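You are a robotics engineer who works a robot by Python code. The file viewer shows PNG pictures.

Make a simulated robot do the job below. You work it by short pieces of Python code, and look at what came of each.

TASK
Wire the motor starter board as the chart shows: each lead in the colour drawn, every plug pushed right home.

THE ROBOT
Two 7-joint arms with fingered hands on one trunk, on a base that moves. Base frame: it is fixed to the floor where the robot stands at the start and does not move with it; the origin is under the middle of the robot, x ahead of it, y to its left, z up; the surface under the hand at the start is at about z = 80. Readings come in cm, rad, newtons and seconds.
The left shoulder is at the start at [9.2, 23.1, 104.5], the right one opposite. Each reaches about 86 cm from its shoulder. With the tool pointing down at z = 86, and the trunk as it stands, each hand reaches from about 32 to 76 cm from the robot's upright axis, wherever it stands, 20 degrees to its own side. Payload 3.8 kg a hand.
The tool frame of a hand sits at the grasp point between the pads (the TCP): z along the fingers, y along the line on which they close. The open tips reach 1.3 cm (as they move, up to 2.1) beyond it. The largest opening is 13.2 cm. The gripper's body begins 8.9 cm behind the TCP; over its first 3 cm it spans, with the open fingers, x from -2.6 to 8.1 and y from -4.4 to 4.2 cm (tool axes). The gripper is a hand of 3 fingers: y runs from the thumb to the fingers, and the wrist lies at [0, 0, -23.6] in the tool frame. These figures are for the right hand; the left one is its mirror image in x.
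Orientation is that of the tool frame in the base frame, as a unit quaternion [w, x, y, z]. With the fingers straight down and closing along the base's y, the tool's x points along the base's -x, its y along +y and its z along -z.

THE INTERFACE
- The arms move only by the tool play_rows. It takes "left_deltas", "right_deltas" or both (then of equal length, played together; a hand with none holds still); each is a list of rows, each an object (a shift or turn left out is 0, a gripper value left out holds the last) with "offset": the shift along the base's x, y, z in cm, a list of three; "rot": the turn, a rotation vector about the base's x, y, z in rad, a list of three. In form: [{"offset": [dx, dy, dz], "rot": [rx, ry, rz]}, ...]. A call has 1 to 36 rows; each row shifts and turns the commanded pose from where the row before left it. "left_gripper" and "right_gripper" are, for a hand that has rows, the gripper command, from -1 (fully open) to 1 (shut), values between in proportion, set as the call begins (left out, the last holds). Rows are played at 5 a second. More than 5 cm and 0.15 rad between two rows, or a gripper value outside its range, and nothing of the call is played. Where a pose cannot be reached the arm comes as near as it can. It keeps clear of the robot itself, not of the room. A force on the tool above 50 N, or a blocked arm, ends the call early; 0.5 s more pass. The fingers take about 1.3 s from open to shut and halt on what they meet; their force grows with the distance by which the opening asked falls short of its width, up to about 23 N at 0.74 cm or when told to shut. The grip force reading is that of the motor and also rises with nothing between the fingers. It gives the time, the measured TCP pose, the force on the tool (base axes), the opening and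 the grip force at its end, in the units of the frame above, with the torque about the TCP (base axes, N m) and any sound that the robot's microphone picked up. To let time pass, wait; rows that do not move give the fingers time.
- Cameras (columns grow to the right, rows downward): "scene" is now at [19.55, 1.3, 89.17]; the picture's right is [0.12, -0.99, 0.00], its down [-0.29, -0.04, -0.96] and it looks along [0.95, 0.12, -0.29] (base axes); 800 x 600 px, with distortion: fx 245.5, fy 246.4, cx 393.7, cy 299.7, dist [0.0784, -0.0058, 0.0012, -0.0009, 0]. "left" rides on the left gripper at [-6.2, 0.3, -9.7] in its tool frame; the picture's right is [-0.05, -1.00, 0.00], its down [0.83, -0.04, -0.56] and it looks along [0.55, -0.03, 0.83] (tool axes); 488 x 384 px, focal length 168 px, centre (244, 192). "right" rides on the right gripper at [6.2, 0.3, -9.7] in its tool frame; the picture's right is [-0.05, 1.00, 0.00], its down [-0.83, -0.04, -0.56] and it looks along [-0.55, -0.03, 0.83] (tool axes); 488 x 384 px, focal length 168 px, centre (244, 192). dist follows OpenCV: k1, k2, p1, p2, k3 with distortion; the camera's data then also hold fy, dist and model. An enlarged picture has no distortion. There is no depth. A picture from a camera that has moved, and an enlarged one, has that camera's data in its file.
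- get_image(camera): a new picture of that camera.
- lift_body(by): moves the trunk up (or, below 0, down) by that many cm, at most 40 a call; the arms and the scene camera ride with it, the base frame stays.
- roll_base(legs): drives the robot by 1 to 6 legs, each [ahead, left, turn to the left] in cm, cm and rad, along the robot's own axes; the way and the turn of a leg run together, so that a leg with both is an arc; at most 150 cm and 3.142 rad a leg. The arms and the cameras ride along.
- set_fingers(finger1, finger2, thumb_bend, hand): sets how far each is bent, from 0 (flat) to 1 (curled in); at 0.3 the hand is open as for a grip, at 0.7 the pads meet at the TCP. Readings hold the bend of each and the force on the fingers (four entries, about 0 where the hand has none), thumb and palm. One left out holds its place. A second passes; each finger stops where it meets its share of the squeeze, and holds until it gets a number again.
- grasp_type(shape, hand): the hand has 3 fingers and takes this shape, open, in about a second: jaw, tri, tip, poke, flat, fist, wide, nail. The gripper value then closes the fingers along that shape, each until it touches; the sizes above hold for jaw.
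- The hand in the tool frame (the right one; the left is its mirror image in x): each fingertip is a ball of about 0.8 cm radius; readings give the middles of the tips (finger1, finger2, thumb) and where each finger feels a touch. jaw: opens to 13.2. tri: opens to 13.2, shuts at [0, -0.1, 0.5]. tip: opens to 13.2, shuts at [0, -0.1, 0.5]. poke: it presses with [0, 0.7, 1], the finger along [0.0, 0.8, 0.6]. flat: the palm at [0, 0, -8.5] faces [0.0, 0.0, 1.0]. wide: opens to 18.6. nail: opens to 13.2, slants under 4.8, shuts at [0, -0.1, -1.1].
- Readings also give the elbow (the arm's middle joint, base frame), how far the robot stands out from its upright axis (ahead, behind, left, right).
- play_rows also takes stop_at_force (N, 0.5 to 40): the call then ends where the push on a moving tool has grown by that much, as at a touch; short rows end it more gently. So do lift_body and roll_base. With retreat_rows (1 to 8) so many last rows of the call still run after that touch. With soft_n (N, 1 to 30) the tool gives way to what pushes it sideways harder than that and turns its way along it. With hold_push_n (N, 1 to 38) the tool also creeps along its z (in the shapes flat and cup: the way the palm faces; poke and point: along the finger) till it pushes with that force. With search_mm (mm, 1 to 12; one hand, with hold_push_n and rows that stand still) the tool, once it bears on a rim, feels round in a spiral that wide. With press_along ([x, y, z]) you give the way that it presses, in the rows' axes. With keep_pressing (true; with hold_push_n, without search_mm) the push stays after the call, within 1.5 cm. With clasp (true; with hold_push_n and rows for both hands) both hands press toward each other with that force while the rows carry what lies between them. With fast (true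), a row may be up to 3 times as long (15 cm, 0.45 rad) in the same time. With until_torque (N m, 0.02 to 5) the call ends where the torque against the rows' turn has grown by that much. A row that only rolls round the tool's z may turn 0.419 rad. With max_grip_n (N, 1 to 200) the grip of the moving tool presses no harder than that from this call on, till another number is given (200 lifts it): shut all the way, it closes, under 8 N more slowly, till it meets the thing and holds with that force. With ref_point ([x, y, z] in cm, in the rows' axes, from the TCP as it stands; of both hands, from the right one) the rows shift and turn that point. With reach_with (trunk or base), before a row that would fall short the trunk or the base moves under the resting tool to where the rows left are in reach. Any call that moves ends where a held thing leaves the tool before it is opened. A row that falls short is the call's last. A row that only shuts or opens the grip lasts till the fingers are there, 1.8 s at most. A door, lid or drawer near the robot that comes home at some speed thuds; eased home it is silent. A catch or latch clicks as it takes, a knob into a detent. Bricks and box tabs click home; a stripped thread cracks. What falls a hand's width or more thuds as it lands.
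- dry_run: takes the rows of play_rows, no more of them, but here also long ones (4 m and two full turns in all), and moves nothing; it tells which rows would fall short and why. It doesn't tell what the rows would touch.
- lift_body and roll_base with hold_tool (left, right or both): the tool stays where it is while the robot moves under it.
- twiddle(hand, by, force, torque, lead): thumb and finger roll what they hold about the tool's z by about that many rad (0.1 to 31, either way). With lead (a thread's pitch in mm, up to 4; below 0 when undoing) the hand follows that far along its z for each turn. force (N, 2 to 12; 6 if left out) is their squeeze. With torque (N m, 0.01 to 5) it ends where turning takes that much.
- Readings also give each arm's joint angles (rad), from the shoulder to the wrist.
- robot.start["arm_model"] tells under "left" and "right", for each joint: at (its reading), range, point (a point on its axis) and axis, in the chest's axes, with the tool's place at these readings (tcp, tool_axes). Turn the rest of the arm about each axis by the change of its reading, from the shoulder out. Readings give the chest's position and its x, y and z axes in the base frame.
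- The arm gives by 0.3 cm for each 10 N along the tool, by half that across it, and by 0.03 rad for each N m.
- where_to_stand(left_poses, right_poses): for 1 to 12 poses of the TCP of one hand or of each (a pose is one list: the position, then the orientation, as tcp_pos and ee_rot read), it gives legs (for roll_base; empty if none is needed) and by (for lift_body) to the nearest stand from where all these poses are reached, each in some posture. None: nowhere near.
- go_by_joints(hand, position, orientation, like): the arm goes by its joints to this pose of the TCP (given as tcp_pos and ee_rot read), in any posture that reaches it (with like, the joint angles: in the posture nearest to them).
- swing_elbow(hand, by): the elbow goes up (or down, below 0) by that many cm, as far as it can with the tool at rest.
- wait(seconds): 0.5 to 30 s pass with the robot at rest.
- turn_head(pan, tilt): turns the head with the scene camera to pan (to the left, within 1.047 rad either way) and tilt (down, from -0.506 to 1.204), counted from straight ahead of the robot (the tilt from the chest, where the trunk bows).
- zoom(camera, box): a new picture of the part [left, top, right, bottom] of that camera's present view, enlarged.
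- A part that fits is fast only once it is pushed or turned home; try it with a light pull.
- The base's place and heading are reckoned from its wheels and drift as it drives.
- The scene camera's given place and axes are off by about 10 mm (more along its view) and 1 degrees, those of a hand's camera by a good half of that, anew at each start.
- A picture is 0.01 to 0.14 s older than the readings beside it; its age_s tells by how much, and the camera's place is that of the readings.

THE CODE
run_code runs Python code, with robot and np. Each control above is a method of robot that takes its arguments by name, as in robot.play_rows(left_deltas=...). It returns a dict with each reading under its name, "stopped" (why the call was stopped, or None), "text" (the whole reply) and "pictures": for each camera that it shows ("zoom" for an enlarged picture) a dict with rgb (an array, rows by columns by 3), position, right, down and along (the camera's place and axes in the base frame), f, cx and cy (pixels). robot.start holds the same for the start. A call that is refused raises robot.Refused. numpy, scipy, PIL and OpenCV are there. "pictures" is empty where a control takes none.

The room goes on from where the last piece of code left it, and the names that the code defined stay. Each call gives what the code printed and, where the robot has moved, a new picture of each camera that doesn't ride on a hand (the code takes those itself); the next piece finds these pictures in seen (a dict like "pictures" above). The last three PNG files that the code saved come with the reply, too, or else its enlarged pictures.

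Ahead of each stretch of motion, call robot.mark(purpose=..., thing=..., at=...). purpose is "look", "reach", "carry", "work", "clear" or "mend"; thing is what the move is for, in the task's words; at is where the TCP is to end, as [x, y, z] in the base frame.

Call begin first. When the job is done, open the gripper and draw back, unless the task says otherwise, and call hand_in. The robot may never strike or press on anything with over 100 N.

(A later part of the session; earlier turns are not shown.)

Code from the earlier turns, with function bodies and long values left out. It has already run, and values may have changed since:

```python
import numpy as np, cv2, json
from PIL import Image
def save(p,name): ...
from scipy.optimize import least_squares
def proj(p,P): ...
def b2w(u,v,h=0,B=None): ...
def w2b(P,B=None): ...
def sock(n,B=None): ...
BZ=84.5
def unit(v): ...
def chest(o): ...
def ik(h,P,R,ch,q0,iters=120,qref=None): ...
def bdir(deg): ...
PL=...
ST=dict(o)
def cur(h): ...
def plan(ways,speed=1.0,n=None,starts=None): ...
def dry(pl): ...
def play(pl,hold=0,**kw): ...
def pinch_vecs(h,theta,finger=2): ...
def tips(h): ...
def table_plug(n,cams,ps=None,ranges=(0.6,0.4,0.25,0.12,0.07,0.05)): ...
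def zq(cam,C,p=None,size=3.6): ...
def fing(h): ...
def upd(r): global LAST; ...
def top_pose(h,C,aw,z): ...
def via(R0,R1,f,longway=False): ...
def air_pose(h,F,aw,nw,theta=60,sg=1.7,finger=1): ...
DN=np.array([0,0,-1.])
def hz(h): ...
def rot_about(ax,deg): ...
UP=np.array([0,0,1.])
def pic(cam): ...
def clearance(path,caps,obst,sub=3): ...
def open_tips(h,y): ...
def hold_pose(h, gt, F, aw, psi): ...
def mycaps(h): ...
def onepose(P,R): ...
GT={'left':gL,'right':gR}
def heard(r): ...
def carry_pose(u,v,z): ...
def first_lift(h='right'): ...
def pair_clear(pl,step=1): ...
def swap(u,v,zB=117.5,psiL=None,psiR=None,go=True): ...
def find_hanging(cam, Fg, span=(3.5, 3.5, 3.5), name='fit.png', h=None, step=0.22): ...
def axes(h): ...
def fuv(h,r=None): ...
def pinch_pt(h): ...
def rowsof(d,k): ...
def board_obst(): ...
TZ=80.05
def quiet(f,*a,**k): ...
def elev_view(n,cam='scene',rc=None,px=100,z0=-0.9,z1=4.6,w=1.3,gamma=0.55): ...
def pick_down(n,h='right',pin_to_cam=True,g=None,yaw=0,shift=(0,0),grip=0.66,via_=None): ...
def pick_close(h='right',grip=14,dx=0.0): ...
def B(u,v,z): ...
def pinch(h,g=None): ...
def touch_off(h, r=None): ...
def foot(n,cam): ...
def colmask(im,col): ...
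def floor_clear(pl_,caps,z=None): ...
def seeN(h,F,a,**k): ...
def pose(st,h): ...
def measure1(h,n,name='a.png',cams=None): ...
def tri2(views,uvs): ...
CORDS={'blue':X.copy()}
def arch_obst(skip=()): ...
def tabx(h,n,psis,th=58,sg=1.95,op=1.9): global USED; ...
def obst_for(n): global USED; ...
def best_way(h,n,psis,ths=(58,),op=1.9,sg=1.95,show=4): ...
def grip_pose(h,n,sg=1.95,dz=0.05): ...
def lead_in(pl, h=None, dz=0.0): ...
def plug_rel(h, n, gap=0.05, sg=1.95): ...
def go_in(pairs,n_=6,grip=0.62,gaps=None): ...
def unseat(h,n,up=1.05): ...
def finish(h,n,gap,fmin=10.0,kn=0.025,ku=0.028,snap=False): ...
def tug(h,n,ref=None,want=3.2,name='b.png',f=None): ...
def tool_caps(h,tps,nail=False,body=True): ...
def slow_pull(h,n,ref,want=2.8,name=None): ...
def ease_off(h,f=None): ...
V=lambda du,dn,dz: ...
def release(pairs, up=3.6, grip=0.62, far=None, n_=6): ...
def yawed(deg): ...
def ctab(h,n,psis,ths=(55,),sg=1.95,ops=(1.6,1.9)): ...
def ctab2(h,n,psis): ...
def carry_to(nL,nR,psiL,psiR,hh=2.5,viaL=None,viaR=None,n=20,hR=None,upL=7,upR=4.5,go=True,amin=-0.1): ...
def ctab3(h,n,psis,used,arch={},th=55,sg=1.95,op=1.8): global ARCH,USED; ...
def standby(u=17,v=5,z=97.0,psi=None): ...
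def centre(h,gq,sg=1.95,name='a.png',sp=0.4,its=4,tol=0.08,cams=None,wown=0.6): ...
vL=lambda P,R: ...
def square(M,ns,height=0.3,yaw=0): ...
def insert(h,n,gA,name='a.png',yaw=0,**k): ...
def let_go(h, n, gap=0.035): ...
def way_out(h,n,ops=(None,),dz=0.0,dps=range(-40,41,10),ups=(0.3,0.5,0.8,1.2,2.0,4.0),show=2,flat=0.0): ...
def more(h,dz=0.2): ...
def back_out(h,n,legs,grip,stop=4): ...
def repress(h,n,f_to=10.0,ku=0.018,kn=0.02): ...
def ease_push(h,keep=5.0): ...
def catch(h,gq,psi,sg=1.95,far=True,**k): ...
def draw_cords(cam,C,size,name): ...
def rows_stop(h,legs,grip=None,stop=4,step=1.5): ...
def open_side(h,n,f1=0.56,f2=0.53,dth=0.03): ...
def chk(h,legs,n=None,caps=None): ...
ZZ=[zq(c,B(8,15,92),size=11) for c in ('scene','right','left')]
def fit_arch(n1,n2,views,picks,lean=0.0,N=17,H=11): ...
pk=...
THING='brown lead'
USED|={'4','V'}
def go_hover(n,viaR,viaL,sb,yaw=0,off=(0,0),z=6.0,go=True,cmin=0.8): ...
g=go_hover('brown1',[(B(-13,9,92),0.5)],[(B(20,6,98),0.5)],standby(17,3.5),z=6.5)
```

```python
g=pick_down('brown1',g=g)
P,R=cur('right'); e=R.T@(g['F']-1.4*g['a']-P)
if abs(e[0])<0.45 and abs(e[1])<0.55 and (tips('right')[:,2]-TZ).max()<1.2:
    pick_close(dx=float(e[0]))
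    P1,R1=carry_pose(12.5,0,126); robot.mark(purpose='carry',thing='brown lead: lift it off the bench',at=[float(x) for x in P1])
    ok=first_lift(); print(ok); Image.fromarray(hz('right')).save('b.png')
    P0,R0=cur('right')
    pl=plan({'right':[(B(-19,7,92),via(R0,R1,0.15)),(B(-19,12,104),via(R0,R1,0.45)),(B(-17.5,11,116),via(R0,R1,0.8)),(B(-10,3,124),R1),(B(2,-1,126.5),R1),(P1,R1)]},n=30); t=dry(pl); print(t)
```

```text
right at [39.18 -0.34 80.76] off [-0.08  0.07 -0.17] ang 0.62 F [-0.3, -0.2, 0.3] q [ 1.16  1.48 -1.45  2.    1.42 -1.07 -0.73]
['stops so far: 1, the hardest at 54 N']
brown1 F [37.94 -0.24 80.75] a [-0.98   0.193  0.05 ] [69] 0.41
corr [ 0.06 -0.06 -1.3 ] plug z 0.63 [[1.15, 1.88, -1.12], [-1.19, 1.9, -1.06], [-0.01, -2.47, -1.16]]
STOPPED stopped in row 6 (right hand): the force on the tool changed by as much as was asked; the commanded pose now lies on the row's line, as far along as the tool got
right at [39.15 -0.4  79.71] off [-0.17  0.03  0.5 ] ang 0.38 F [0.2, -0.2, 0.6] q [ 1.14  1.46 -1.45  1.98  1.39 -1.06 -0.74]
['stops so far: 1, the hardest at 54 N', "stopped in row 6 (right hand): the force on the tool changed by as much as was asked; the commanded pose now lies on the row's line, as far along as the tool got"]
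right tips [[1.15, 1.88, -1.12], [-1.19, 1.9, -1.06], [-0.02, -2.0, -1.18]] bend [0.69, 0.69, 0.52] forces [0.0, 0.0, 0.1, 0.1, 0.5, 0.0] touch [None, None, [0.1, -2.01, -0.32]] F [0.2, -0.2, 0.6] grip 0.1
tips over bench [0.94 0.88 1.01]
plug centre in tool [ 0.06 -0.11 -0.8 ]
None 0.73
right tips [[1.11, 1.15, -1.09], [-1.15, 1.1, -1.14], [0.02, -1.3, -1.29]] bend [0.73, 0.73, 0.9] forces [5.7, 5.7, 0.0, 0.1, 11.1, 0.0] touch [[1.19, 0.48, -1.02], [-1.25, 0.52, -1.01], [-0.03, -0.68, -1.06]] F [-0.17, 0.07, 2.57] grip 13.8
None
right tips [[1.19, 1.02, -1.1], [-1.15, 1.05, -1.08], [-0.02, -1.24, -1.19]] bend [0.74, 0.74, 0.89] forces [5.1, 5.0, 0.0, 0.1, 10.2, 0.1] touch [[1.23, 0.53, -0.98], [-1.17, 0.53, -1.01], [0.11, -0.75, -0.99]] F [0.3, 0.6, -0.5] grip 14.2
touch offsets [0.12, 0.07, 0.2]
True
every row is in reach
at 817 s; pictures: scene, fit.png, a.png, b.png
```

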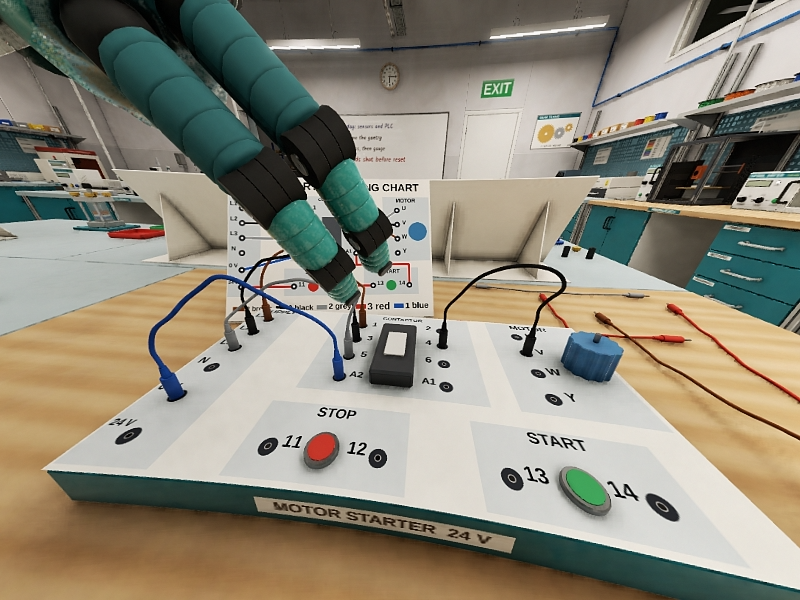

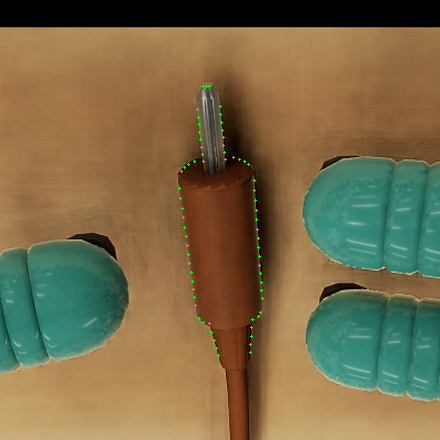

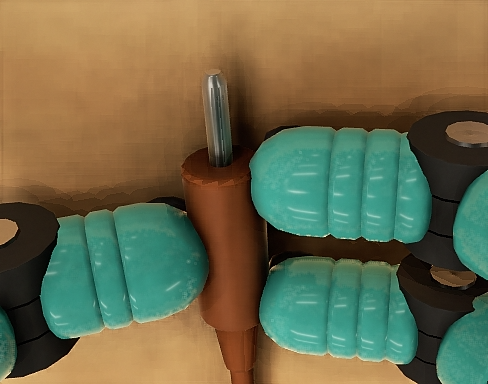

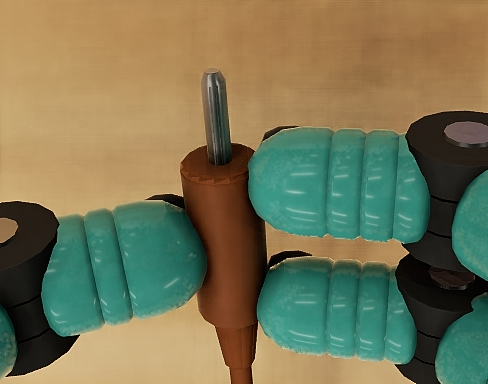

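```python
r=play(pl); fing('right'); r=upd(robot.wait(seconds=3))
gq=find_hanging('scene',B(17,4,97.2),span=(4,2.5,4))
g=seeN('left',gq['F'],gq['a'],sp=0.5,name='b.png',cams=('left','scene'))
```

```text
right at [ 42.66  30.66 125.98] off [-0.25  0.02 -0.02] ang 0.31 F [-0.2, 0.1, 0.2] q [ 2.01  1.27 -0.95  2.06  2.14 -1.3  -0.96]
['stops so far: 1, the hardest at 54 N']
right tips [[1.19, 1.02, -1.1], [-1.15, 1.05, -1.08], [0.02, -1.21, -1.24]] bend [0.74, 0.74, 0.58] forces [6.1, 5.4, 0.0, 0.0, 11.0, 0.1] touch [[1.23, 0.49, -0.97], [-1.09, 0.42, -0.86], [0.03, -0.69, -0.89]] F [-0.2, 0.1, 0.2] grip 13.6
scene finds F [49.33 33.61 96.99] board [16.7  5.7 12.5] a [-0.032 -0.016 -0.999] [73] 0.22 score 65 True
left ['left', 'scene'] F [49.31 33.61 97.  ] a [-0.021 -0.017 -1.   ] [45, 73] 0.33 score 46 vs own view -0.03
  own lateral shift [-0.01  0.02 -0.03] 0.2
at 827 s; pictures: scene, fit.png, b.png
```

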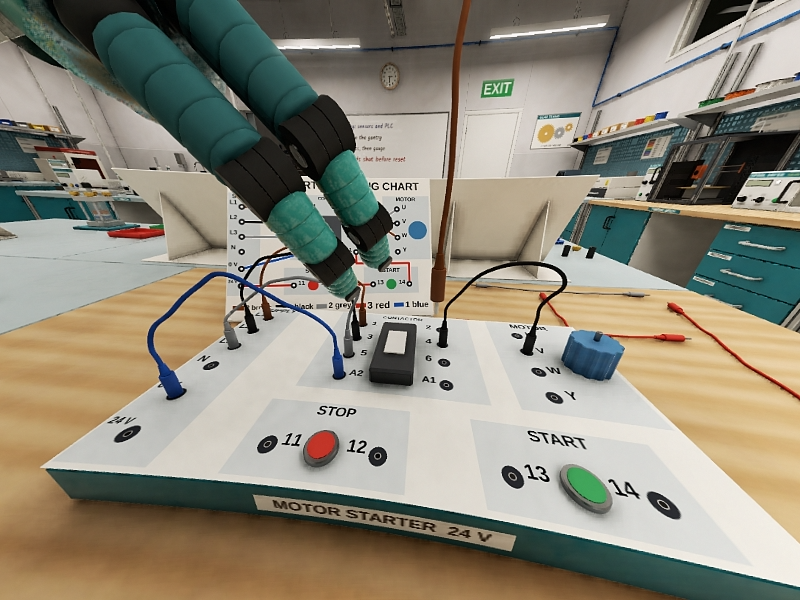

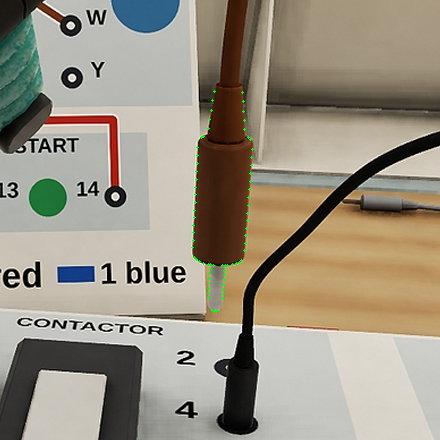

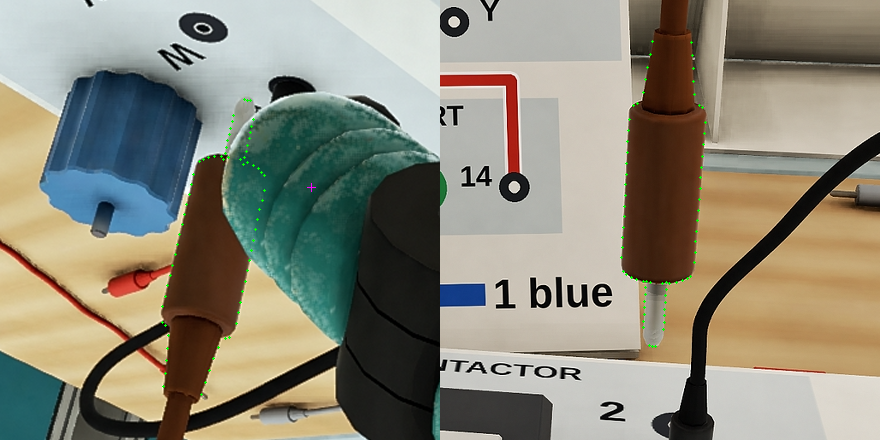

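```python
TH=55
g,ok=catch('left',g,90,sg=2.0,wown=0.4)
def swap_test(u,v,zB=117.5,psiL=90,psiR=-90):
    try: swap(u,v,zB,psiL,psiR,go=False)
    except AssertionError: print('  fails')
    RR1=air_pose('right',[0,0,0],DN,bdir(psiR),theta=TH)[1]; Arel=np.r_[(b2w(u,v)+bdir(-90)*4.5)[:2],zB-17.0]; PR1=Arel-RR1@np.array([-2.6,0,-1.17])
    Pg,Rg=air_pose('right',Arel+bdir(0)*2.2-[0,0,6.2],DN,bdir(psiR),theta=TH-8,sg=2); q,e,mm,_=ik('right',Pg,Rg,chest(ST),ST['right_joint angles'],120)
    print((u,v,zB),'open hand to arches',clearance(onepose(PR1,RR1),tool_caps('right',open_tips('right',7.4)),arch_obst())[0],'regrip ik',round(e,2),round(mm,2),clearance(onepose(Pg,Rg),tool_caps('right',open_tips('right',2.2)),arch_obst())[0])
for uv in ((9,3),(6,4),(3,5),(10,4,121)): swap_test(*uv)
```

```text
((0.74, {'row': np.float64(5.0), 'cap': 5, 'ob': 0}), (15.05, {'row': np.float64(7.0), 'cap': 16, 'ob': 6}), (10.27, {'row': np.float64(4.0), 'cap': 11, 'ob': 48}))
left at [49.52 33.2  99.45] off [-0.13 -0.17 -0.09] ang 0.13 F [-0.17, 0.05, 0.15] q [ 1.43  0.97 -1.1   2.06 -1.57  1.    1.96]
['stops so far: 1, the hardest at 54 N']
left ['left', 'scene'] F [49.25 33.63 97.04] a [-0.022 -0.019 -1.   ] [71, 45] 0.49 score 69 vs own view -0.12
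  own lateral shift [ 0.01 -0.03  0.02] 0.41
off (a,n,u) [-0.12  0.06 -0.  ] across 0.06 angle 0.2
centred True
left tips [[-1.17, 1.25, 0.28], [1.16, 2.24, 0.47], [0.0, -0.79, 0.47]] bend [0.69, 0.62, 0.7] forces [14.5, 0.0, 0.0, 0.0, 14.5, 0.0] touch [[-0.9, 0.74, 0.31], None, [-0.3, -0.3, 0.26]] F [-0.19, 0.22, -0.07] grip 14.6
off 0.13
left in hand: F [49.28 33.38 97.13] a [ 0.089 -0.041 -0.995] tool [-1.46 -0.32  1.85] [-0.462 -0.321  0.827] [65] 0.38 s -1.81 off [0.01 0.03 0.02] a.u -0.11 theta 56
(9.53, 22) [28. 27. 25. 24. 22. 21. 19. 18. 17. 17. 16. 16. 15. 15. 15. 16. 16. 17.
 17. 19. 20. 21. 21.] every row is in reach (12.25, {'row': np.float64(22.0), 'cap': 0, 'ob': 13})
(9, 3, 117.5) open hand to arches 4.45 regrip ik 0.0 0.22 6.69
(9.53, 22) [28. 27. 25. 24. 22. 20. 19. 18. 17. 16. 16. 15. 15. 15. 15. 15. 16. 16.
 17. 19. 20. 21. 21.] every row is in reach (11.47, {'row': np.float64(22.0), 'cap': 11, 'ob': 9})
(6, 4, 117.5) open hand to arches 6.12 regrip ik 0.0 0.28 7.21
(9.53, 22) [28. 27. 25. 24. 22. 20. 19. 18. 17. 16. 15. 14. 14. 14. 14. 15. 15. 16.
 17. 18. 20. 21. 21.] every row is in reach (11.12, {'row': np.float64(22.0), 'cap': 11, 'ob': 9})
(3, 5, 117.5) open hand to arches 8.56 regrip ik 0.0 0.36 8.18
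(9.53, 22) [28. 27. 25. 24. 22. 21. 19. 18. 18. 17. 16. 16. 15. 15. 15. 16. 16. 17.
 18. 19. 20. 21. 21.] every row is in reach (15.07, {'row': np.float64(22.0), 'cap': 11, 'ob': 10})
(10, 4, 121) open hand to arches 3.59 regrip ik 0.0 0.24 5.75
at 830 s; pictures: scene, a.png, b.png
```

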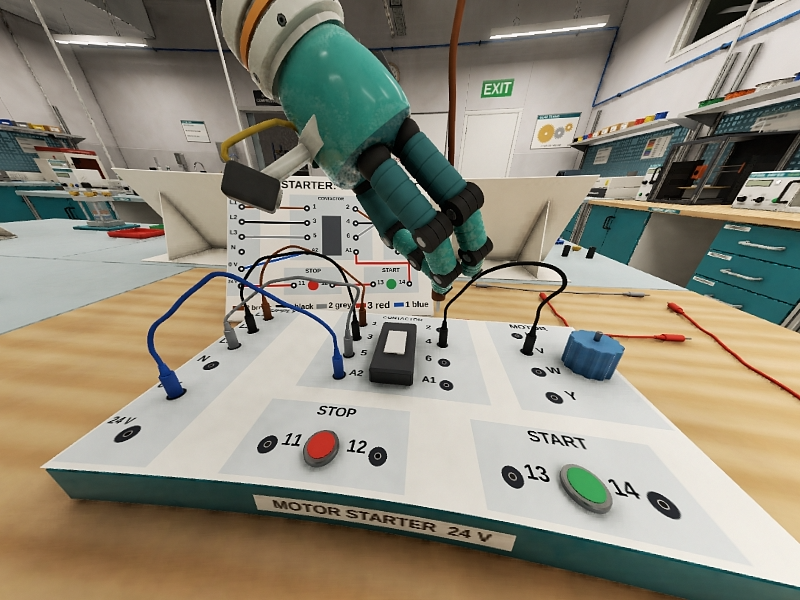

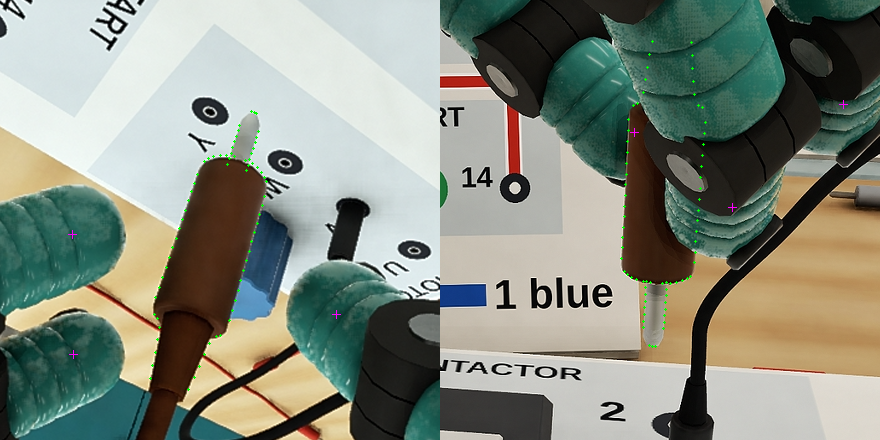

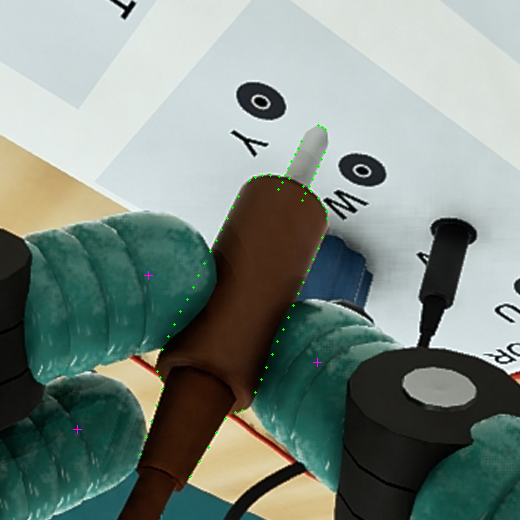

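```python
def find_tilted(cam,Fg,span=3.0,name='fit.png'):
    # colour-free search that also tries tilts
    best=None; global DN; D0=DN.copy()
    try:
        for tl in (0,0.2):
            DN=unit(D0+bdir(90)*tl); g=quiet(find_hanging,cam,Fg,span=(span,span,span),name=name); g['q']=g['score']-30*g['med']
            if best is None or g['q']>best['q']: best=g
            if g['ok'] and g['score']>55: break
    finally: DN=D0
    print(cam,'finds',w2b(best['F']).round(1),best['a'].round(2),round(best['score']),round(best['med'],2)); return best
Arel=swap(7,6,psiL=90,psiR=-92)
r=upd(robot.grasp_type(shape='jaw',hand='right')); r=upd(robot.wait(seconds=2)); fing('left'); print(touch_off('left'))
Cq=Arel+bdir(0)*2.3+bdir(90)*0.8-[0,0,6.2]
gA=find_tilted('right',Cq,2.6)
gA=seeN('right',gA['F'],gA['a'],sp=0.3,name='c.png',cams=('right','scene')); print(w2b(gA['F']))
```

```text
(9.54, 22) [28. 27. 25. 24. 22. 20. 19. 18. 17. 16. 16. 15. 15. 15. 15. 15. 16. 17.
 17. 19. 20. 21. 21.] every row is in reach (10.51, {'row': np.float64(22.0), 'cap': 11, 'ob': 9})
left at [ 48.19  23.93 119.84] off [-0.09  0.06  0.03] ang 0.3 F [0.5, 0.3, 0.1] q [ 1.88  0.69 -0.98  1.6  -1.2   1.33  2.01]
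right at [45.46 18.83 98.11] off [-0.02  0.02 -0.05] ang 0.22 F [-0.8, -1.0, 0.1] q [ 1.28  1.47 -1.15  2.14  1.94 -0.89 -1.75]
['stops so far: 1, the hardest at 54 N']
right tips [[1.25, 1.01, -1.06], [-1.15, 1.05, -1.08], [0.02, -1.21, -1.24]] bend [0.74, 0.74, 0.88] forces [5.2, 6.4, 0.0, 0.0, 11.0, 0.1] touch [[1.23, 0.47, -0.93], [-1.21, 0.35, -0.76], [-0.03, -0.59, -0.84]] F [-0.8, -1.0, 0.1] grip 13.8
left tips [[-1.2, 1.38, 0.26], [1.16, 2.24, 0.47], [-0.01, -0.68, 0.27]] bend [0.68, 0.62, 0.71] forces [14.4, 0.0, 0.0, 0.0, 14.3, 0.0] touch [[-0.9, 0.91, 0.32], None, [-0.26, -0.19, 0.36]] F [0.5, 0.3, 0.1] grip 14.5
left tips [[-1.2, 1.38, 0.26], [1.16, 2.24, 0.47], [-0.01, -0.68, 0.27]] bend [0.68, 0.62, 0.71] forces [14.3, 0.0, 0.0, 0.0, 14.3, 0.1] touch [[-0.98, 0.88, 0.29], None, [-0.2, -0.19, 0.3]] F [0.0, 0.2, -0.14] grip 14.3
-0.06012415042477364
right finds [ 2.8  3.8 10. ] [-0.08  0.08 -0.99] 61 0.2
right ['right', 'scene'] F [44.8  20.02 94.61] a [-0.072  0.08  -0.994] [69, 42] 0.4 score 64 vs own view -0.19
  own lateral shift [ 0.    0.01 -0.01] 0.38
[ 2.45590649  3.89955137 10.10299447]
at 843 s; pictures: scene, fit.png, c.png
```

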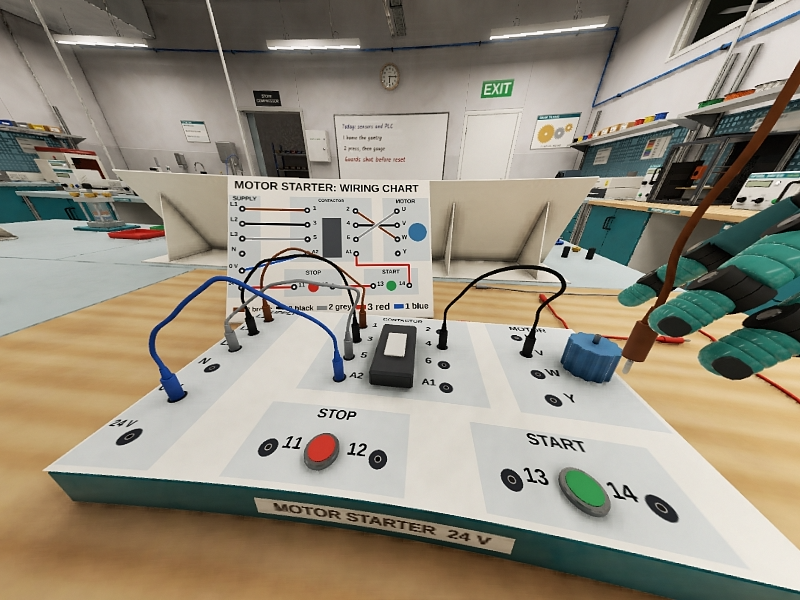

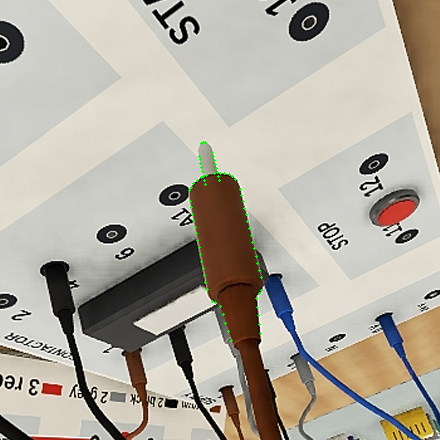

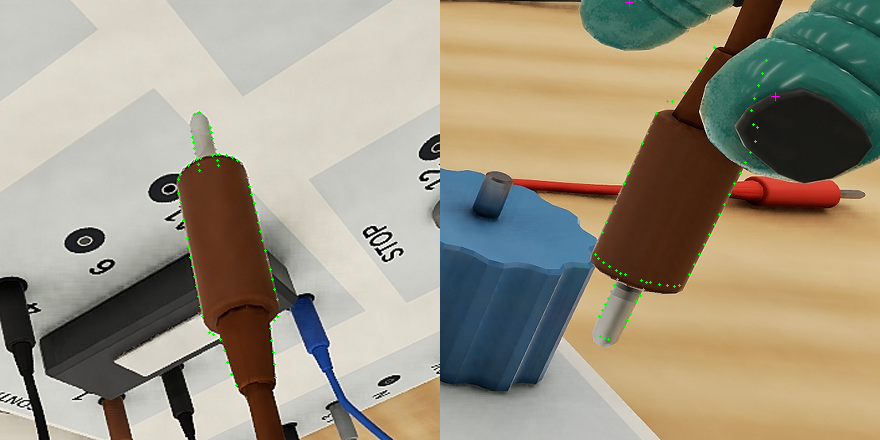

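```python
gA['F']=gA['F1']
g,ok=catch('right',gA,-92,sg=1.95,far=False,cams=('right',)); fing('left')
ctab2('right','W',range(-112,-88,4)); ctab2('left','2',range(92,121,4))
```

```text
((1.88, {'row': np.float64(0.0), 'cap': 5, 'ob': 2}), (9.49, {'row': np.float64(0.0), 'cap': 19, 'ob': 5}), (5.02, {'row': np.float64(4.0), 'cap': 11, 'ob': 11}))
right at [45.16 20.23 96.89] off [-0.27  0.1  -0.09] ang 0.21 F [0.32, -0.15, -0.08] q [ 1.24  1.42 -1.15  2.1   2.02 -0.88 -1.79]
['stops so far: 1, the hardest at 54 N']
right ['right'] F [44.71 20.05 94.54] a [-0.078  0.063 -0.995] [71] 0.29 score 63 vs own view 0.0
off (a,n,u) [-0.08 -0.04 -0.02] across -0.05 angle 0.8
centred True
right tips [[1.19, 1.32, 0.35], [-1.2, 2.17, 0.53], [0.02, -0.73, 0.32]] bend [0.68, 0.62, 0.71] forces [15.2, 0.0, 0.0, 0.0, 15.1, 0.0] touch [[0.86, 0.79, 0.35], None, [0.29, -0.17, 0.38]] F [0.03, -0.1, -0.11] grip 15.0
off -0.09
right in hand: F [44.79 20.21 94.79] a [ 0.121  0.061 -0.991] tool [ 1.35 -0.27  1.75] [ 0.408 -0.382  0.829] [60] 0.29 s -1.7 off [-0.01 -0.03 -0.01] a.u -0.12 theta 56
left tips [[-1.13, 1.38, 0.23], [1.16, 2.24, 0.47], [-0.04, -0.62, 0.28]] bend [0.67, 0.62, 0.71] forces [14.2, 0.1, 0.0, 0.0, 14.3, 0.0] touch [[-0.82, 0.92, 0.34], None, [-0.35, -0.23, 0.32]] F [-0.05, 0.01, -0.39] grip 14.5
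-112 ik 0.0 0.68 -0.21 c11 @( 3.0,17.0) cord -0.19 c7
-108 ik 0.0 0.73 -0.00 c11 @( 3.0,17.0) cord -0.27 c7
-104 ik 0.0 0.78  0.00 c13 @(-1.9,16.4) cord -0.34 c7
-100 ik 0.0 0.84 -0.22 c13 @(-1.9,16.4) cord -0.42 c7
 -96 ik 0.0 0.89 -0.37 c13 @(-1.9,16.4) cord -0.51 c7
 -92 ik 0.0 0.92 -0.53 c12 @(-1.4,15.1) cord -0.59 c7
  92 ik 0.0 0.91  0.13 c1  @(14.5,17.0) cord  0.23 c1
  96 ik 0.0 0.88  0.19 c1  @(14.5,17.0) cord  0.30 c1
 100 ik 0.0 0.83  0.29 c1  @(14.5,17.0) cord  0.39 c1
 104 ik 0.0 0.75  0.40 c1  @(14.5,17.0) cord  0.50 c1
 108 ik 0.0 0.65  0.52 c1  @(14.5,17.0) cord  0.50 c17
 112 ik 0.0 0.51  0.44 c6  @(14.5,17.0) cord  0.58 c7
 116 ik 0.0 0.28  0.30 c6  @(14.5,17.0) cord  0.46 c6
 120 ik 1.1 0.34  0.17 c6  @(14.5,17.0) cord  0.34 c6
at 853 s; pictures: scene, a.png, b.png
```

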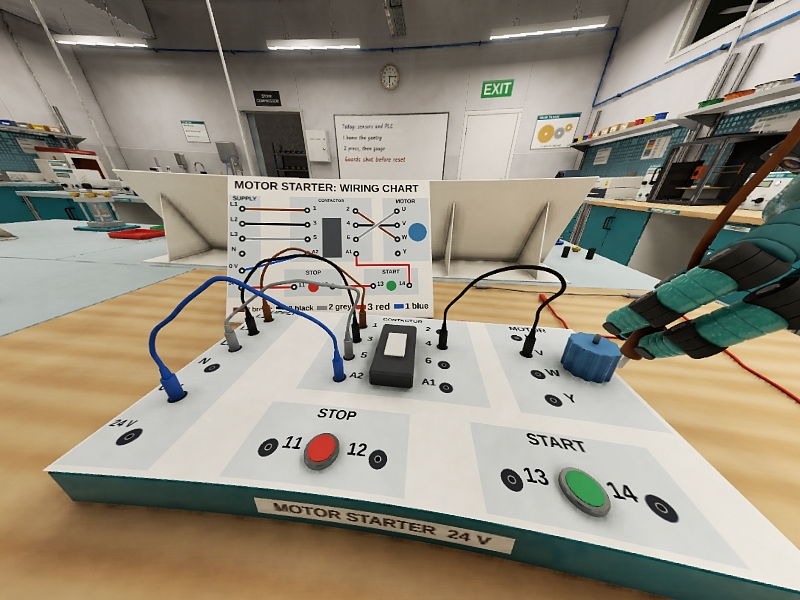

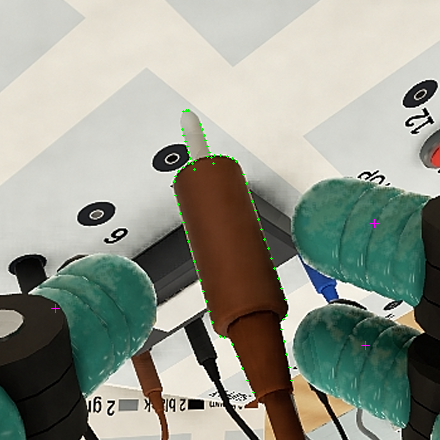

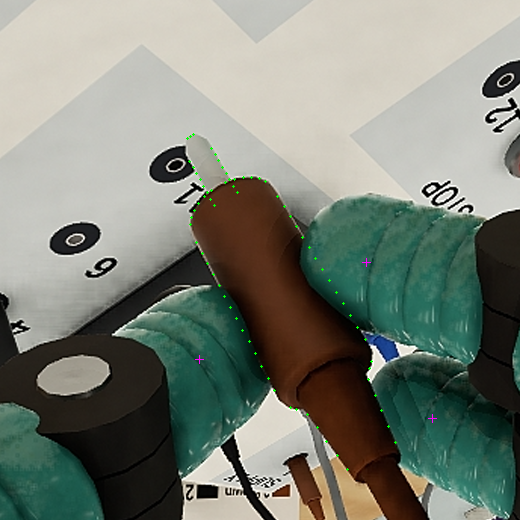

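```python
ctab2('right','W',range(-40,31,10))
G0=GT['right']; a_,n_,u_,c_=pinch_vecs('right',55,1); GT['right']=(c_+a_*1.95,a_); print('nominal'); ctab2('right','W',list(range(-110,-90,4))+[-30,-20,-10,0]); GT['right']=G0
```

```text
-40 ik 0.0 0.45 -0.16 c12 @(-1.9,13.8) cord -1.26 c9
 -30 ik 0.0 0.41  0.41 c11 @(-1.9,13.8) cord -1.41 c9
 -20 ik 0.0 0.37  0.79 c5  @( 3.0,17.0) cord -1.45 c9
 -10 ik 0.0 0.36  0.59 c5  @( 3.0,17.0) cord -1.32 c9
   0 ik 0.0 0.37  0.50 c5  @( 3.0,17.0) cord -1.21 c9
  10 ik 0.0 0.40  0.47 c6  @( 3.0,17.0) cord -1.08 c9
  20 ik 0.0 0.37  0.25 c6  @( 3.0,17.0) cord -1.31 c6
  30 ik 0.0 0.29  0.19 c6  @( 3.0,17.0) cord -1.30 c4
nominal
-110 ik 0.0 0.50 -0.13 c12 @( 3.0,17.0) cord -0.59 c11
-106 ik 0.0 0.58  0.05 c11 @( 3.0,17.0) cord -0.41 c11
-102 ik 0.0 0.65  0.17 c11 @( 3.0,17.0) cord -0.23 c11
 -98 ik 0.0 0.73  0.30 c11 @( 3.0,17.0) cord -0.05 c11
 -94 ik 0.0 0.81  0.44 c11 @( 3.0,17.0) cord  0.10 c10
 -30 ik 0.0 0.39  0.25 c12 @(-1.9,13.8) cord -0.98 c8
 -20 ik 0.0 0.36  0.64 c11 @(-1.9,13.8) cord -1.21 c9
 -10 ik 0.0 0.35  0.99 c11 @(-1.9,13.8) cord -1.43 c9
   0 ik 0.0 0.37  0.98 c5  @( 3.0,17.0) cord -1.07 c9
at 853 s; pictures: none, as the robot has not moved
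```

```python
R0=cur('right')[1]; Rl0=cur('left')[1]
def hp(h,u,v,zb,psi): return hold_pose(h,GT[h],b2w(u,v,zb),DN,psi)
vR=lambda P,R:[hp('right',3,6,6.5,-60)]
vL=lambda P,R:[hp('left',11,12,28,97),hp('left',14.2,19.5,19,105)]
def carry2(nL,nR,psiL,psiR,wL,wR,hh=2.5,n=22,go=True,amin=-0.1,dmax=None):
    PL1,RL1=hold_pose('left',GT['left'],sock(nL)+[0,0,hh],DN,psiL); PR1,RR1=hold_pose('right',GT['right'],sock(nR)+[0,0,hh],DN,psiR)
    pl=plan({'left':[hp('left',*w) for w in wL]+[(PL1,RL1)],'right':[hp('right',*w) for w in wR]+[(PR1,RR1)]},n=n)
    A=pl['right'][0]+pl['right'][1].apply(GT['right'][0]-GT['right'][1]*4); B_=pl['left'][0]+pl['left'][1].apply(GT['left'][0]-GT['left'][1]*4); dd=np.linalg.norm(A-B_,axis=1)
    own=lambda h:mycaps(h)+[(GT[h][0]+GT[h][1]*1.3,GT[h][0]-GT[h][1]*3,0.6)]
    cl={h:(clearance(pl[h],own(h),board_obst()),clearance(pl[h],own(h),arch_obst())) for h in pl}
    pc=pair_clear(pl); t=dry(pl); print(pc,dd.round(0),t[:150],cl)
    if not go: return pl
    assert pc[0]>0.8 and 'every row' in t and dd.max()<=max(dd[0]+0.5,23) and min(c[0][0] for c in cl.values())>0.1 and min(c[1][0] for c in cl.values())>amin
    robot.mark(purpose='carry',thing=f'{THING} to sockets {nL} and {nR}',at=[float(x) for x in PR1])
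    r=play(pl,hold=3); fing('left'); fing('right'); print(touch_off('left'),touch_off('right')); return r
wL=[(11,12,28,97),(14.2,19.5,19,105),(14.5,21.5,9,107)]; wR=[(3,6.5,6,-55),(3,10,3.3,-22)]
pl=carry2('2','W',107,-20,wL,wR,go=False)
for h in pl: print(h,np.array([w2b(p_) for p_ in pl[h][0][::3]+pl[h][1][::3].apply(GT[h][0])]).round(0).tolist())
```

```text
(7.19, 22) [23. 23. 23. 23. 23. 22. 22. 22. 22. 22. 21. 21. 21. 20. 20. 19. 18. 18.
 17. 16. 15. 14. 14.] every row is in reach {'left': ((1.03, {'row': np.float64(22.0), 'cap': 1, 'ob': 39}), (0.88, {'row': np.float64(22.0), 'cap': 1, 'ob': 46})), 'right': ((1.01, {'row': np.float64(22.0), 'cap': 5, 'ob': 45}), (-1.0, {'row': np.float64(22.0), 'cap': 9, 'ob': 56}))}
left [[7.0, 6.0, 33.0], [9.0, 9.0, 31.0], [11.0, 12.0, 27.0], [13.0, 16.0, 23.0], [14.0, 19.0, 19.0], [14.0, 21.0, 13.0], [14.0, 21.0, 8.0], [14.0, 21.0, 3.0]]
right [[3.0, 4.0, 10.0], [3.0, 4.0, 9.0], [3.0, 5.0, 8.0], [3.0, 6.0, 7.0], [3.0, 7.0, 6.0], [3.0, 8.0, 5.0], [3.0, 9.0, 4.0], [3.0, 12.0, 3.0]]
at 856 s; pictures: scene
```

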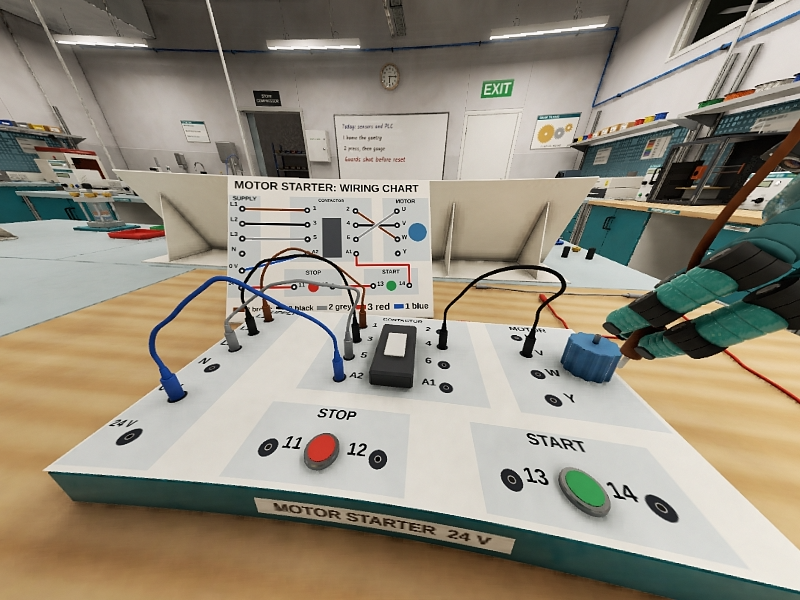

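```python
r=carry2('2','W',107,-20,wL,wR,amin=-1.2,n=24)
gA=measure1('right','W'); save(zq('scene',B(8,15,92),size=13),'b.png')
```

```text
(7.19, 24) [23. 23. 23. 23. 23. 22. 22. 22. 22. 22. 21. 21. 21. 21. 20. 20. 19. 19.
 18. 17. 17. 16. 15. 14. 14.] every row is in reach {'left': ((1.03, {'row': np.float64(24.0), 'cap': 1, 'ob': 39}), (0.88, {'row': np.float64(24.0), 'cap': 1, 'ob': 46})), 'right': ((1.01, {'row': np.float64(24.0), 'cap': 5, 'ob': 45}), (-1.0, {'row': np.float64(24.0), 'cap': 9, 'ob': 56}))}
left at [64.3  28.1  89.19] off [-0.05 -0.1  -0.12] ang 0.56 F [0.11, -0.14, -0.16] q [ 1.45  0.42 -1.1   0.82 -1.26  1.31  0.88]
right at [53.85 18.4  89.1 ] off [-0.08  0.31 -0.  ] ang 0.1 F [0.22, -0.11, 0.17] q [ 1.2   1.13 -1.24  2.18  0.78 -1.13  0.32]
['stops so far: 1, the hardest at 54 N']
left tips [[-1.13, 1.37, 0.44], [1.16, 2.24, 0.47], [-0.01, -0.59, 0.25]] bend [0.67, 0.62, 0.71] forces [14.2, 0.0, 0.0, 0.0, 14.1, 0.0] touch [[-0.89, 0.92, 0.29], None, [-0.29, -0.08, 0.28]] F [0.11, -0.14, -0.16] grip 13.9
right tips [[1.19, 1.31, 0.45], [-1.2, 2.17, 0.53], [0.02, -0.52, 0.16]] bend [0.67, 0.62, 0.72] forces [15.1, 0.1, 0.1, 0.1, 15.1, 0.1] touch [[0.95, 0.98, 0.28], None, [0.26, -0.01, 0.27]] F [0.22, -0.11, 0.17] grip 15.1
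0.08468920103439562 -0.022902641546259307
right W tip-hole [0.12 0.16 1.23] tilt 1.6 [ 0.022 -0.016] ['scene', 'right'] [(29, 0.006), (28, 0.002)] True tool [ 1.35 -0.17  1.69] [ 0.387 -0.382  0.839]
at 868 s; pictures: scene, a.png, b.png
```

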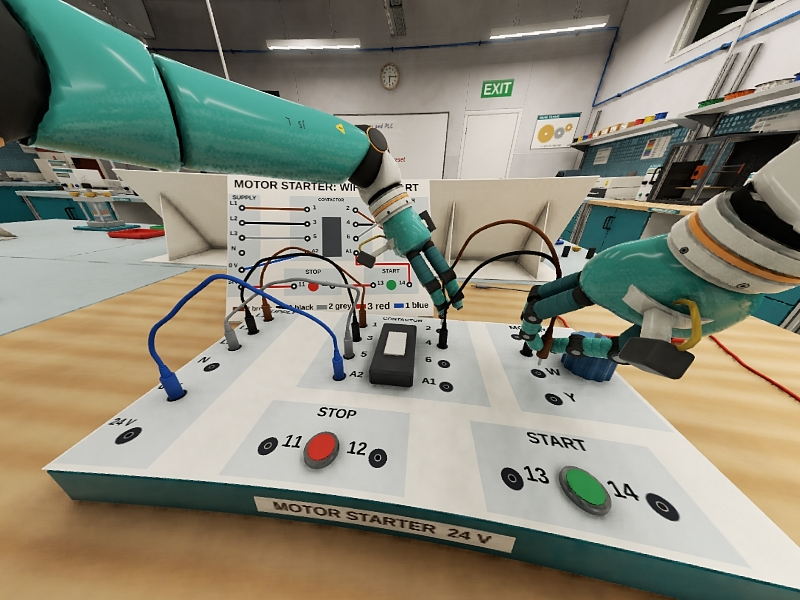

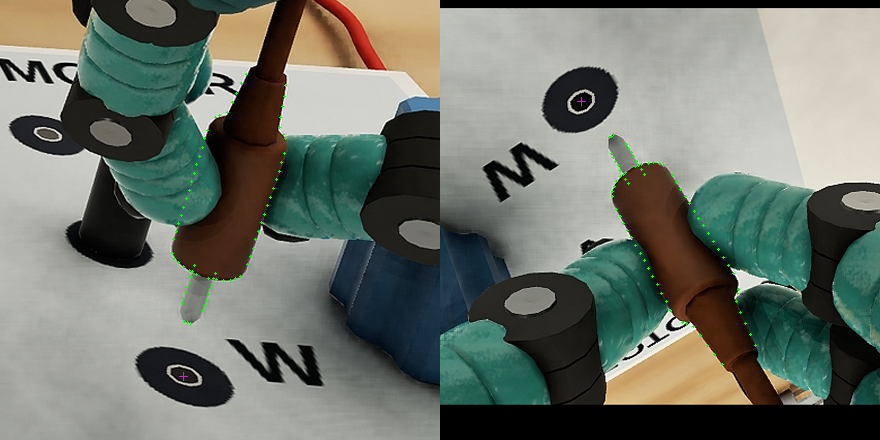

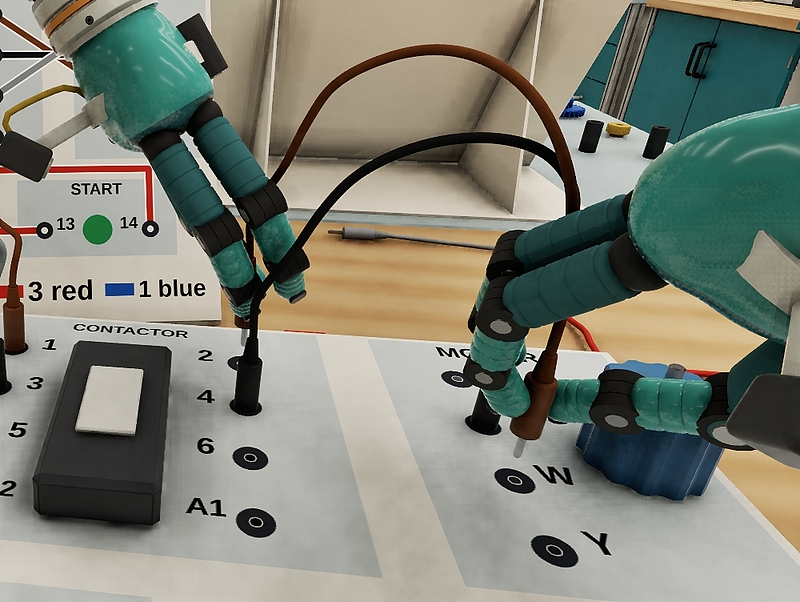

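```python
def seat(h,n,height,e=(0,0),fmin=9.0,kn=0.02,ku=0.018):
    pic(h); uw,nw=axes(h); c0=pinch_pt(h); k=h+'_deltas'; V=lambda du,dn,dz: uw*du+nw*dn+[0,0,-dz]
    robot.mark(purpose='work',thing=f'{THING}: plug into {n}',at=[float(x) for x in cur(h)[0]-[0,0,height+1.4]])
    def rep(tag,r):
        pic(h); d=pinch_pt(h)-c0; f=fuv(h,r); print(h,n,tag,'pinch moved',np.round([d@uw,d@nw],2),'gap~',round(height+1.37+d[2],2),'F',f.round(1),(r['stopped'] or '')[:60],heard(r),r[h+'_finger forces'][::4],'off',round(touch_off(h,r),2)); return f
    d0=max(height-0.2,0.05)
    rows=rowsof([-e[0],-e[1],-d0],2)+rowsof([0,0,-(height+0.62-d0)],4)+rowsof(V(-0.07,0.02,0.38),2)+[{}]*2
    r=upd(robot.play_rows(**{k:rows},stop_at_force=6.5)); f=rep('entry',r)
    if r['stopped']: return False
    fb=lambda f:(np.clip(0.10*f[0],-0.15,0.15),np.clip(0.04*f[1],-0.08,0.08))
    b=fb(f); df=max(8.5-f[2],2)
    rows=rowsof(V(-ku*df+b[0],kn*df+b[1],0.095*df),3)+rowsof(V(-0.03,0,0.5),3)+[{}]*2
    r=upd(robot.play_rows(**{k:rows})); f=rep('push',r); snap=any('snap' in x for x in heard(r)); after=0
    for it in range(4):
        if (snap and (f[2]>fmin+0.5 or after>=1)) or f[2]>14 or r[h+'_finger forces'][0]<9 or r['stopped']: break
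        after+=snap; b=fb(f); r=upd(robot.play_rows(**{k:rowsof(V(-0.03+b[0],0.02+b[1],0.15 if snap else 0.22),2)+[{}]*2})); f=rep('more',r); snap|=any('snap' in x for x in heard(r))
    return snap
ok,g2=insert('right','W',gA); print(ok); fing('right')
Image.fromarray(np.hstack([elev_view('W',c,gamma=0.45) for c in ('scene','right')])).save('b.png')
```

```text
right W tip-hole [ 0.01 -0.    0.27] tilt 0.1 [ 0.002 -0.002] ['scene', 'right'] [(29, 0.006), (27, 0.002)] True tool [ 1.34 -0.16  1.7 ] [ 0.386 -0.382  0.84 ]
right W entry pinch moved [ 0.17 -0.08] gap~ 0.58 F [0.4 0.4 5.1]  [] [15.4, 15.3] off 0.16
right W push pinch moved [ 0.02 -0.1 ] gap~ 0.27 F [-0.9  0.5 11.4]  [] [15.6, 17.5] off -0.09
right W more pinch moved [ 0.16 -0.05] gap~ -0.18 F [-0.6  0.2  9. ]  ['heard: snap'] [16.0, 16.5] off -0.05
right W more pinch moved [ 0.13 -0.03] gap~ -0.14 F [ 0.4 -0.8  9.6]  [] [16.0, 15.6] off 0.0
True
right tips [[1.17, 1.81, 0.43], [-1.2, 2.17, 0.53], [-0.02, -0.19, -0.01]] bend [0.65, 0.62, 0.74] forces [16.0, 0.0, 0.1, 0.0, 15.6, 0.1] touch [[0.9, 1.29, 0.3], None, [0.28, 0.4, 0.12]] F [0.73, 0.47, 9.6] grip 15.8
at 881 s; pictures: scene, a.png, b.png
```

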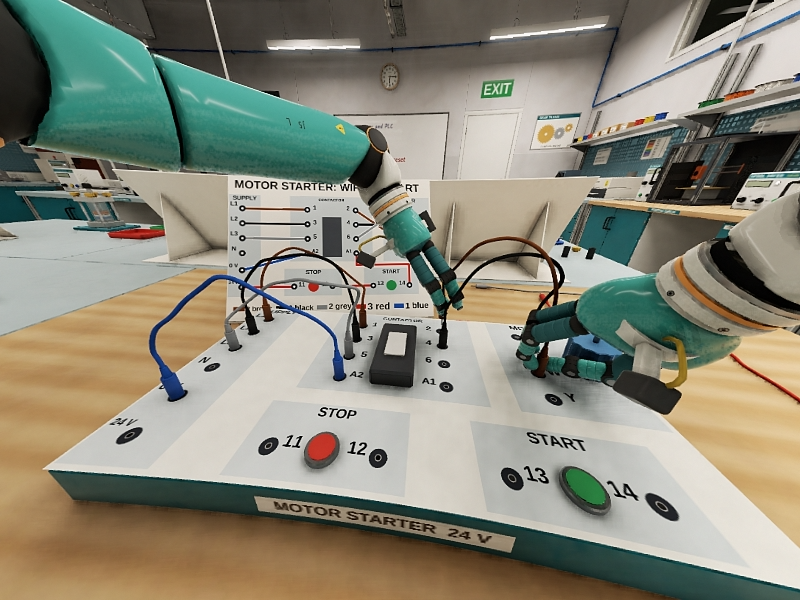

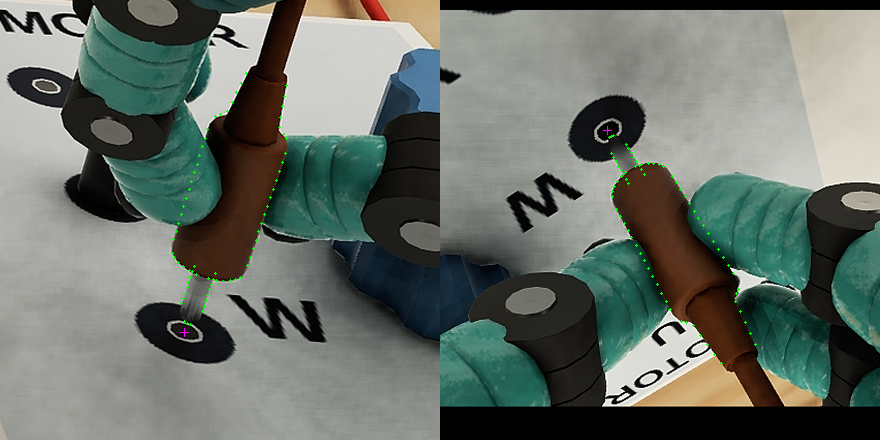

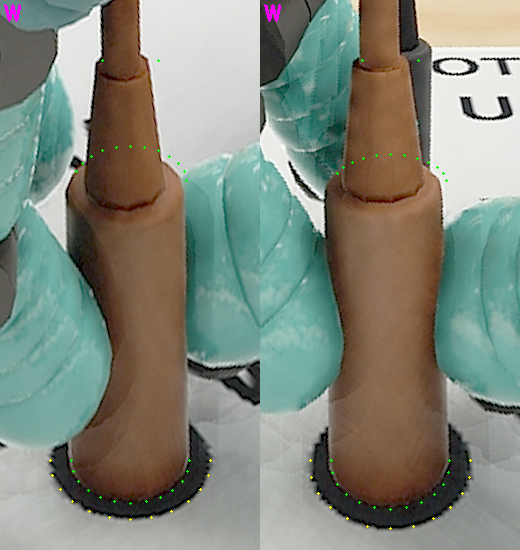

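```python
robot.mark(purpose='clear',thing=THING,at=[float(x) for x in cur('right')[0]+bdir(-30)*8+[0,0,5]])
print((tips('right')[:,2]-BZ).round(2))
ease_push('right',4.0); open_side('right','W',f1=0.53,f2=0.50,dth=0.015)
wo=way_out('right','W',flat=0.03,show=3)
legs=[UP*0.9+bdir(-25)*1.2,UP*1.6+bdir(-12)*3.0,UP*2.0+bdir(-35)*4.0]; chk('right',legs,'W')
ok=rows_stop('right',legs)
gL=measure1('left','2')
Image.fromarray(np.hstack([elev_view(n,c,gamma=0.45) for n,c in (('W','scene'),('W','right'),('V','scene'),('V','right'))])).save('b.png')
```

```text
[1.57 2.55 1.62]
eased [2.1 0.8 5.4]
right tips [[1.26, 3.55, 0.44], [-1.2, 3.98, 0.63], [0.02, -0.58, 0.1]] bend [0.53, 0.5, 0.69] forces [0.0, 0.0, 0.1, 0.0, 0.1, 0.0] touch None F [-0.48, 1.1, 4.86] grip 0.1
right W op None psi -41 (0.8, (0.79, 0.1, 0.33))
right W op None psi -31 (0.8, (0.85, 0.34, 0.28))
right W op None psi -21 (0.8, (0.91, 0.37, 0.22))
(0.7, {'row': np.float64(0.0), 'cap': 11, 'ob': 10}) (0.32, {'row': np.float64(0.0), 'cap': 9, 'ob': 57}) 0.07
right moved [-7.8 -2.   4.6]  [] [0.6, 0.2, -0.1] None
left 2 tip-hole [-0.1  -0.    1.24] tilt 2.4 [ 0.018 -0.038] ['scene', 'left', 'right'] [(20, 0.004), (27, 0.005), (31, 0.006)] True tool [-1.48 -0.24  1.7 ] [-0.429 -0.331  0.841]
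at 888 s; pictures: scene, a.png, b.png
```

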